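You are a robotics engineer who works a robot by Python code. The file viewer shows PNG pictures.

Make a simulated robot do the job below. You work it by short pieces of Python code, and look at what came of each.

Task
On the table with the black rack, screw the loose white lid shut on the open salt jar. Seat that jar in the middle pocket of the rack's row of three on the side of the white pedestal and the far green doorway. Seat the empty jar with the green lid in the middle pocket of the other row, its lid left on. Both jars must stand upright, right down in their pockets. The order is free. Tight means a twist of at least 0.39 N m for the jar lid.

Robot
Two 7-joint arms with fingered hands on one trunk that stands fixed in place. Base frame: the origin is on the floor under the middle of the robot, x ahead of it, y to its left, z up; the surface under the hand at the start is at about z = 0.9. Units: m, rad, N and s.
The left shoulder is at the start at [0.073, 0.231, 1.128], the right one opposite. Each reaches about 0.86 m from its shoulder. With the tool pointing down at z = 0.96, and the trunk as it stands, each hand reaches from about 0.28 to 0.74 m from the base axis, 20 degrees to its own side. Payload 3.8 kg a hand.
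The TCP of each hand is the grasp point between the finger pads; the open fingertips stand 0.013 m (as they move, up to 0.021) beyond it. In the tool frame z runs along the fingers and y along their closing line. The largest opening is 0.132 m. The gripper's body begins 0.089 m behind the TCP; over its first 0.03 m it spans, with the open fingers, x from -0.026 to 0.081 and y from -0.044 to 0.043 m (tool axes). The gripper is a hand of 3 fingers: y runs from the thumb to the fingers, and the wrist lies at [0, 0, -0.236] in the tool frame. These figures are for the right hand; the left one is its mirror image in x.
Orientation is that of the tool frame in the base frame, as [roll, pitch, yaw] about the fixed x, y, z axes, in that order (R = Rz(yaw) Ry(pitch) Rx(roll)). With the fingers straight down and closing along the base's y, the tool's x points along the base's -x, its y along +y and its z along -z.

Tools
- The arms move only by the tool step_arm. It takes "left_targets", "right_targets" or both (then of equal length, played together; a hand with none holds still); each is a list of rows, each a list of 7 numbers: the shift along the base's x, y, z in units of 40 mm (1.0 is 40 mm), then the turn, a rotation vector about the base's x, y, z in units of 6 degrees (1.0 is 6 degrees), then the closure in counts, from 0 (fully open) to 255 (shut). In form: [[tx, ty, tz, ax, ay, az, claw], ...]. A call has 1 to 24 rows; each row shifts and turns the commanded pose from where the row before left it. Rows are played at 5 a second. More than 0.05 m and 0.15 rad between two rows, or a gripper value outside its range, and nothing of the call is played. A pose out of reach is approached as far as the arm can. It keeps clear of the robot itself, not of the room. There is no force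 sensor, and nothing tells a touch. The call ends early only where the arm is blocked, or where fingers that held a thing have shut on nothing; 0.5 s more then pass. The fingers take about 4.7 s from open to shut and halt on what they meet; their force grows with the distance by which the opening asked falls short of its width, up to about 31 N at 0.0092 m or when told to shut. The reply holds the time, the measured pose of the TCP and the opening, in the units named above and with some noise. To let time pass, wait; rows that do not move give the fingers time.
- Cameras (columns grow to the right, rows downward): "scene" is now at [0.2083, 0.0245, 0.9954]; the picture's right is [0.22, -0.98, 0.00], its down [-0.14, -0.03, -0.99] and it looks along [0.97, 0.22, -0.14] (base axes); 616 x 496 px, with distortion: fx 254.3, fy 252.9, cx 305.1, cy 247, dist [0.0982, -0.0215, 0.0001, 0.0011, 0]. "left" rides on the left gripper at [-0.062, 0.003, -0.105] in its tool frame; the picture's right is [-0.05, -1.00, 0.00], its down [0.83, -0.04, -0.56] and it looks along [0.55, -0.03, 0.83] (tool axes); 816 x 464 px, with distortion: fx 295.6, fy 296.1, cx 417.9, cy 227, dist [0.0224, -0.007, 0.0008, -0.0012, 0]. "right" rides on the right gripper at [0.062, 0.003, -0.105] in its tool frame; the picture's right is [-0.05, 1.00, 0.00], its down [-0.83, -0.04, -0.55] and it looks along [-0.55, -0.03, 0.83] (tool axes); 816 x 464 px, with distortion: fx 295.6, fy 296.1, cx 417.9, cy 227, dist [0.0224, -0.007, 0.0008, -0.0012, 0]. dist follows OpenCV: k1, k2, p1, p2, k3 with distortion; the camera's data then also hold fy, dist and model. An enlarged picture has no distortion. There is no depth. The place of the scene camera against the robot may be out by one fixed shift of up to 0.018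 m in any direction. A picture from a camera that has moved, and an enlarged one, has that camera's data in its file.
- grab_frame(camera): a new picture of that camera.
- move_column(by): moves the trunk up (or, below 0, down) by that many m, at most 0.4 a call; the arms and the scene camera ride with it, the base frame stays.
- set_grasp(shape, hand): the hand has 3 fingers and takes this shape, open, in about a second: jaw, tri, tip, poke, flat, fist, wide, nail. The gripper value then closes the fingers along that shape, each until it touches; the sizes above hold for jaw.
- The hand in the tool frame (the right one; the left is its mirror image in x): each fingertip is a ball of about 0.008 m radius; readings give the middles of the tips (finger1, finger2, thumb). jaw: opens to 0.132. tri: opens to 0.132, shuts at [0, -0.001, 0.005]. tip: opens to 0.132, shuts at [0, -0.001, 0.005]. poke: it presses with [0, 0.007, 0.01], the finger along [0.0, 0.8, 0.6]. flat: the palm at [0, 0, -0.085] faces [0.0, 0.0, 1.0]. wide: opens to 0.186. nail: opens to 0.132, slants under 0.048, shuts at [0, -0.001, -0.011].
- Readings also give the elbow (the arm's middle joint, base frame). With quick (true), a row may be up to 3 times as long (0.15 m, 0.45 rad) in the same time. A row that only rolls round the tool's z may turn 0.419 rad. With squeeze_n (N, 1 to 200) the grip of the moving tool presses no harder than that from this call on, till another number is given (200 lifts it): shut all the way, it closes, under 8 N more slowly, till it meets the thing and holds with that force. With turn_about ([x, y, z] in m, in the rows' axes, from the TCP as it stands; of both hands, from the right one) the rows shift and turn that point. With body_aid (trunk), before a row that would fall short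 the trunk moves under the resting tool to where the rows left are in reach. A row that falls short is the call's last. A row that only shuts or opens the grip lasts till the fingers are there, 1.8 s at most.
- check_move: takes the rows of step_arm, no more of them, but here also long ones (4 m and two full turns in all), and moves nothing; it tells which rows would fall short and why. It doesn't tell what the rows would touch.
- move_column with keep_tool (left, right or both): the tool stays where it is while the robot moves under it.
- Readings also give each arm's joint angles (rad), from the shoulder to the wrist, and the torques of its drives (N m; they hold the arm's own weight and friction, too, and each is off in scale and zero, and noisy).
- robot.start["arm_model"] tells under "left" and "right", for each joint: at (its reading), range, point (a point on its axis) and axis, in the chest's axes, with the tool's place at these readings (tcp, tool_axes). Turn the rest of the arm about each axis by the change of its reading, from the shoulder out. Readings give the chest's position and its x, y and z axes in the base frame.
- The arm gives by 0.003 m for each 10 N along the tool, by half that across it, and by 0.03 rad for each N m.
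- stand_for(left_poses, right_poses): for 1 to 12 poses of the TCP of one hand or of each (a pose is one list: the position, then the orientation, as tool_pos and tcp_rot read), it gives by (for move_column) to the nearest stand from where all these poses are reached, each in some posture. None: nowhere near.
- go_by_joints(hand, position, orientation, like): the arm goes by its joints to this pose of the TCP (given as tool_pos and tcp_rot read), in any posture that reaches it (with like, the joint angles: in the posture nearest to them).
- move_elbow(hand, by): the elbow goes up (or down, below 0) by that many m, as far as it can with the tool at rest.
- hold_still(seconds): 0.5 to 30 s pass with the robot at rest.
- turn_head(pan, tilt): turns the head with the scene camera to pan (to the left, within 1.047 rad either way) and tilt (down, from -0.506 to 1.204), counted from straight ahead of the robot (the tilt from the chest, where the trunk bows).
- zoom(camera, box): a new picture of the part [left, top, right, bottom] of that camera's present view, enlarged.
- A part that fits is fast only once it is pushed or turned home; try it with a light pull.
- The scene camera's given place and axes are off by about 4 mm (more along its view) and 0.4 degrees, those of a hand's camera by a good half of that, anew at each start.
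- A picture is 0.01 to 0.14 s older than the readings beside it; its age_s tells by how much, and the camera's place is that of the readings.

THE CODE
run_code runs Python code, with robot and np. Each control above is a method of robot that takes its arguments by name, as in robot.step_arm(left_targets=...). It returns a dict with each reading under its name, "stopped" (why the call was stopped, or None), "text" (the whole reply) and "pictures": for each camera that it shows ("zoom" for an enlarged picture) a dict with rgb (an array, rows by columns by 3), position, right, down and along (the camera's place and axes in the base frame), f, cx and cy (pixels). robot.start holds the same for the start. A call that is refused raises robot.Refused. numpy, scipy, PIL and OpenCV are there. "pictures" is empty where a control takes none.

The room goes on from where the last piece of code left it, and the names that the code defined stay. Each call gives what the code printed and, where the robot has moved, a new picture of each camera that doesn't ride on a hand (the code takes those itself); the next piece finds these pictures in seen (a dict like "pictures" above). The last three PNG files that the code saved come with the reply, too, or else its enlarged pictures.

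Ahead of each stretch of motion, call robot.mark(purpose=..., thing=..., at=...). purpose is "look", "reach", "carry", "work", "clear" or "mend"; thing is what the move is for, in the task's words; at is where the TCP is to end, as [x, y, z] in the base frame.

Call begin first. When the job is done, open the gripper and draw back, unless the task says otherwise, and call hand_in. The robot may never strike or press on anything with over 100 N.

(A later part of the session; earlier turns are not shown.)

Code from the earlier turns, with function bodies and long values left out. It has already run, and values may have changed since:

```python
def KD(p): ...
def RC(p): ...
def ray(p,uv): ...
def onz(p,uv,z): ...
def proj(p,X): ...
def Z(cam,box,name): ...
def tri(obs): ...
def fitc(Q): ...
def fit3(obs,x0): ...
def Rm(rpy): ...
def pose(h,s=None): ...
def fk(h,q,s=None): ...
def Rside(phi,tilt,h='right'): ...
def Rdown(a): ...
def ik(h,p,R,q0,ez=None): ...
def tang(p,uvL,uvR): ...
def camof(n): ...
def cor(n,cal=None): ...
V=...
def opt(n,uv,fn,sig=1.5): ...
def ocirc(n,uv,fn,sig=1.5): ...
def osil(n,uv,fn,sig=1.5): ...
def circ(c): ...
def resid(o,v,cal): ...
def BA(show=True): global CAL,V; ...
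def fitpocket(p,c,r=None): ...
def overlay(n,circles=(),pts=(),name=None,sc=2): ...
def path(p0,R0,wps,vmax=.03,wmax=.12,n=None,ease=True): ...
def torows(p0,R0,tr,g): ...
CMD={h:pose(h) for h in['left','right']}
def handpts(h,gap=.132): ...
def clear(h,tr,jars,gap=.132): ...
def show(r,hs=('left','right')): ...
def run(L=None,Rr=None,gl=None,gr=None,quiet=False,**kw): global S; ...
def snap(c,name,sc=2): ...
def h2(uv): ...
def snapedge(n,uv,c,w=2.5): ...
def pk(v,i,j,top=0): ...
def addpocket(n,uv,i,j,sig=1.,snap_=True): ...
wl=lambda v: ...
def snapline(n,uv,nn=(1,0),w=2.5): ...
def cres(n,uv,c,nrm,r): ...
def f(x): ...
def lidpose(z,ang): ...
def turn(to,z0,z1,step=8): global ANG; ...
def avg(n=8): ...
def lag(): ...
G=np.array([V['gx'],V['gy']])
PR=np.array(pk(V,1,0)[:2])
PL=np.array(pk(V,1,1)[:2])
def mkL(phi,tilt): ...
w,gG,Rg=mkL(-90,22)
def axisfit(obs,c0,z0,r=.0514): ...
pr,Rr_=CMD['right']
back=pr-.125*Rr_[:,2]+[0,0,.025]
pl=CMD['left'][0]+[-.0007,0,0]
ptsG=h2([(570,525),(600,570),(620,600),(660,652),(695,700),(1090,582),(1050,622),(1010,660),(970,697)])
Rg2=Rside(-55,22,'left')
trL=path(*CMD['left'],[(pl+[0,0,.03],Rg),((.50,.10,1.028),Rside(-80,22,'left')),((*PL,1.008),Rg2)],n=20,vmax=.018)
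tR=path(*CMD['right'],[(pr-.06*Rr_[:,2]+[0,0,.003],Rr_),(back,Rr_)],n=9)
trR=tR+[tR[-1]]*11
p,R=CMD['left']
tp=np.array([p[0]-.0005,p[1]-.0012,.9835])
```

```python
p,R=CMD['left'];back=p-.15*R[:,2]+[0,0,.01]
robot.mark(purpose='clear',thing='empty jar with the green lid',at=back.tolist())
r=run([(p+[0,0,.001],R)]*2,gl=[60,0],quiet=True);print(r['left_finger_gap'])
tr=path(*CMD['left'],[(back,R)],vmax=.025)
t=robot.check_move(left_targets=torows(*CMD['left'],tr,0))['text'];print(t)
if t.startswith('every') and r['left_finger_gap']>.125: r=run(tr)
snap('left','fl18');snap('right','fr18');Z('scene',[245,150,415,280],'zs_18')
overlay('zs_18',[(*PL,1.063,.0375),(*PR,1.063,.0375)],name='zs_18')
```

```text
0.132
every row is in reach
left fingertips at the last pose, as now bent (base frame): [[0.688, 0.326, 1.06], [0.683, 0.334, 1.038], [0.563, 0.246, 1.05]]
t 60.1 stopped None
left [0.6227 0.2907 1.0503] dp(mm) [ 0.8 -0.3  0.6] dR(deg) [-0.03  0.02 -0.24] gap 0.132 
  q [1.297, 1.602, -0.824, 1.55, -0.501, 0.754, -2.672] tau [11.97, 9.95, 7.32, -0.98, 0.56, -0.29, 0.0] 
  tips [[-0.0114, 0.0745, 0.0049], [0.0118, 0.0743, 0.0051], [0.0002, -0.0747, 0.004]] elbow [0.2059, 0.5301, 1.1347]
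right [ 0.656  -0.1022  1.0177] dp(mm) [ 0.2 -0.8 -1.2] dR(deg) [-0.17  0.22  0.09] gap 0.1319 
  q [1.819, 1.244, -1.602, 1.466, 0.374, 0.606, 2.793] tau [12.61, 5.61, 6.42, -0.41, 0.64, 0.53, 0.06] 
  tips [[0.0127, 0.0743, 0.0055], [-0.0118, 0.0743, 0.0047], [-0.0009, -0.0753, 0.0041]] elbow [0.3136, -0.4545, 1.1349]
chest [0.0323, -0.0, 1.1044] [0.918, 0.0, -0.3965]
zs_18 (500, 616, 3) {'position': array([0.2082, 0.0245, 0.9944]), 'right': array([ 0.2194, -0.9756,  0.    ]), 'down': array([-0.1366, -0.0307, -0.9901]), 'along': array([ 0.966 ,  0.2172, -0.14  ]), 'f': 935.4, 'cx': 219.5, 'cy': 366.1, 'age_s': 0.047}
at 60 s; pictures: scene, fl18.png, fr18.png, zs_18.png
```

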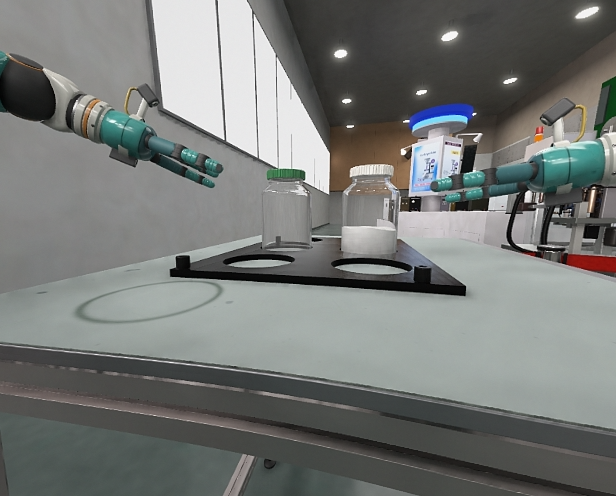

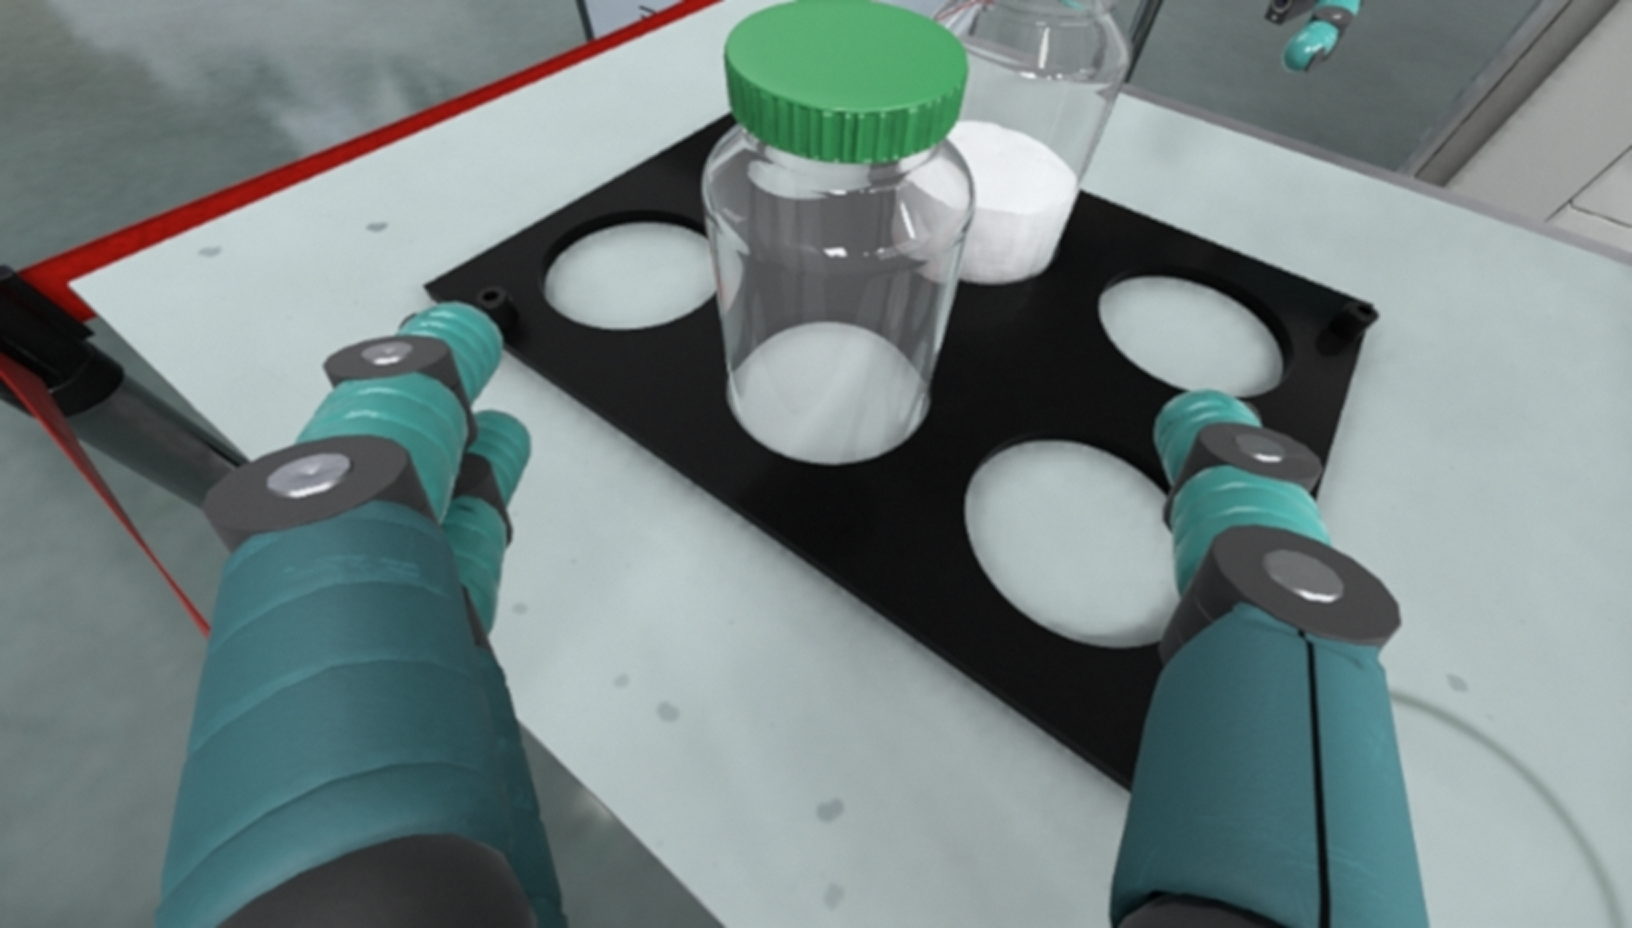

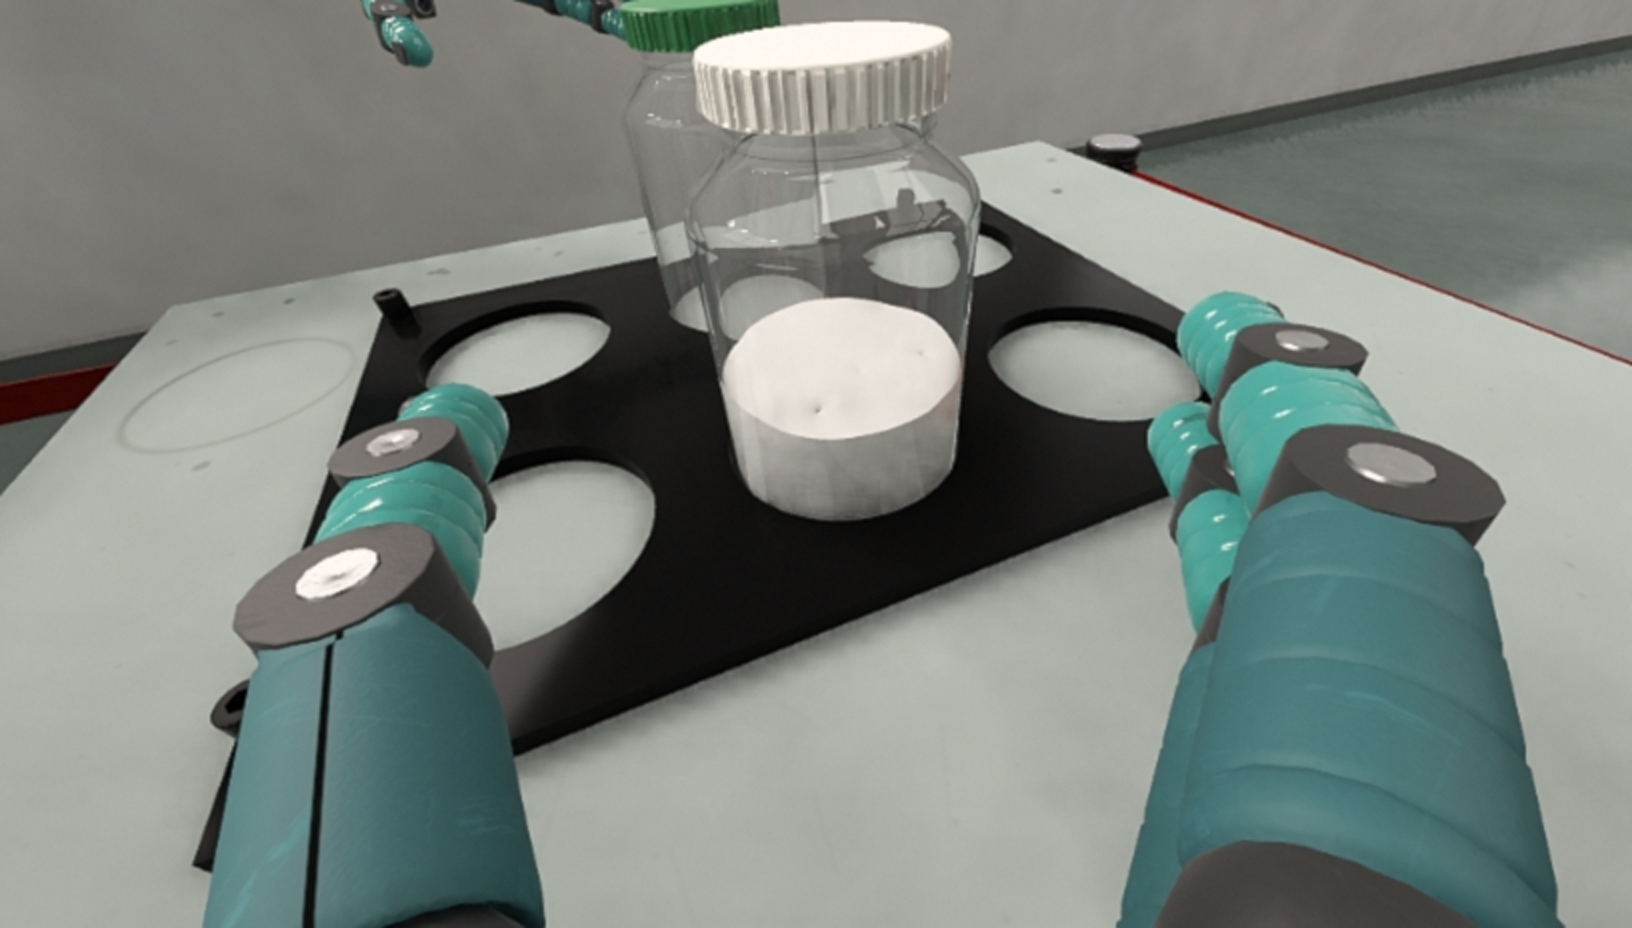

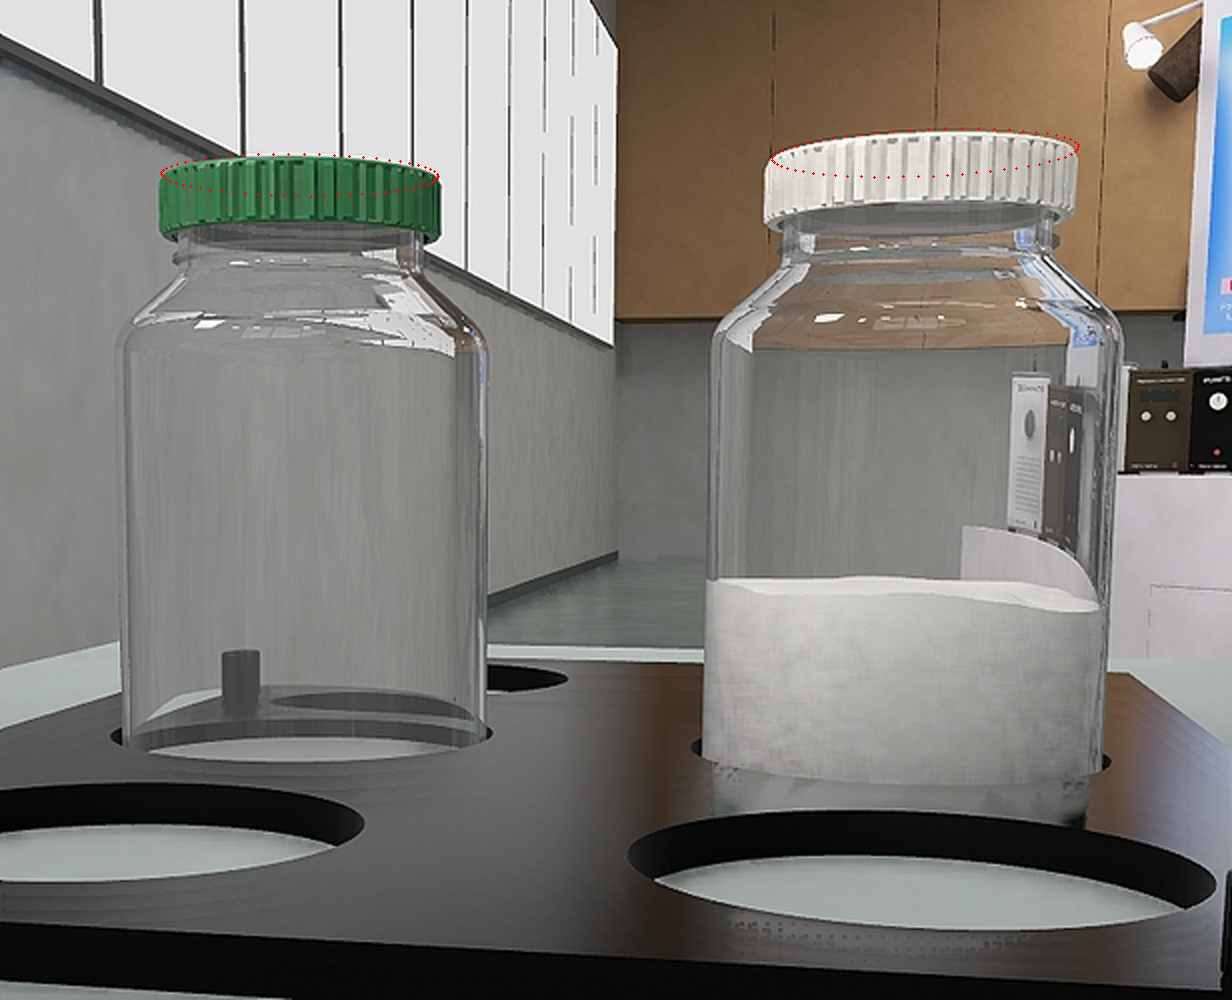

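Request:
hand_in()

```text
Handed in.
```

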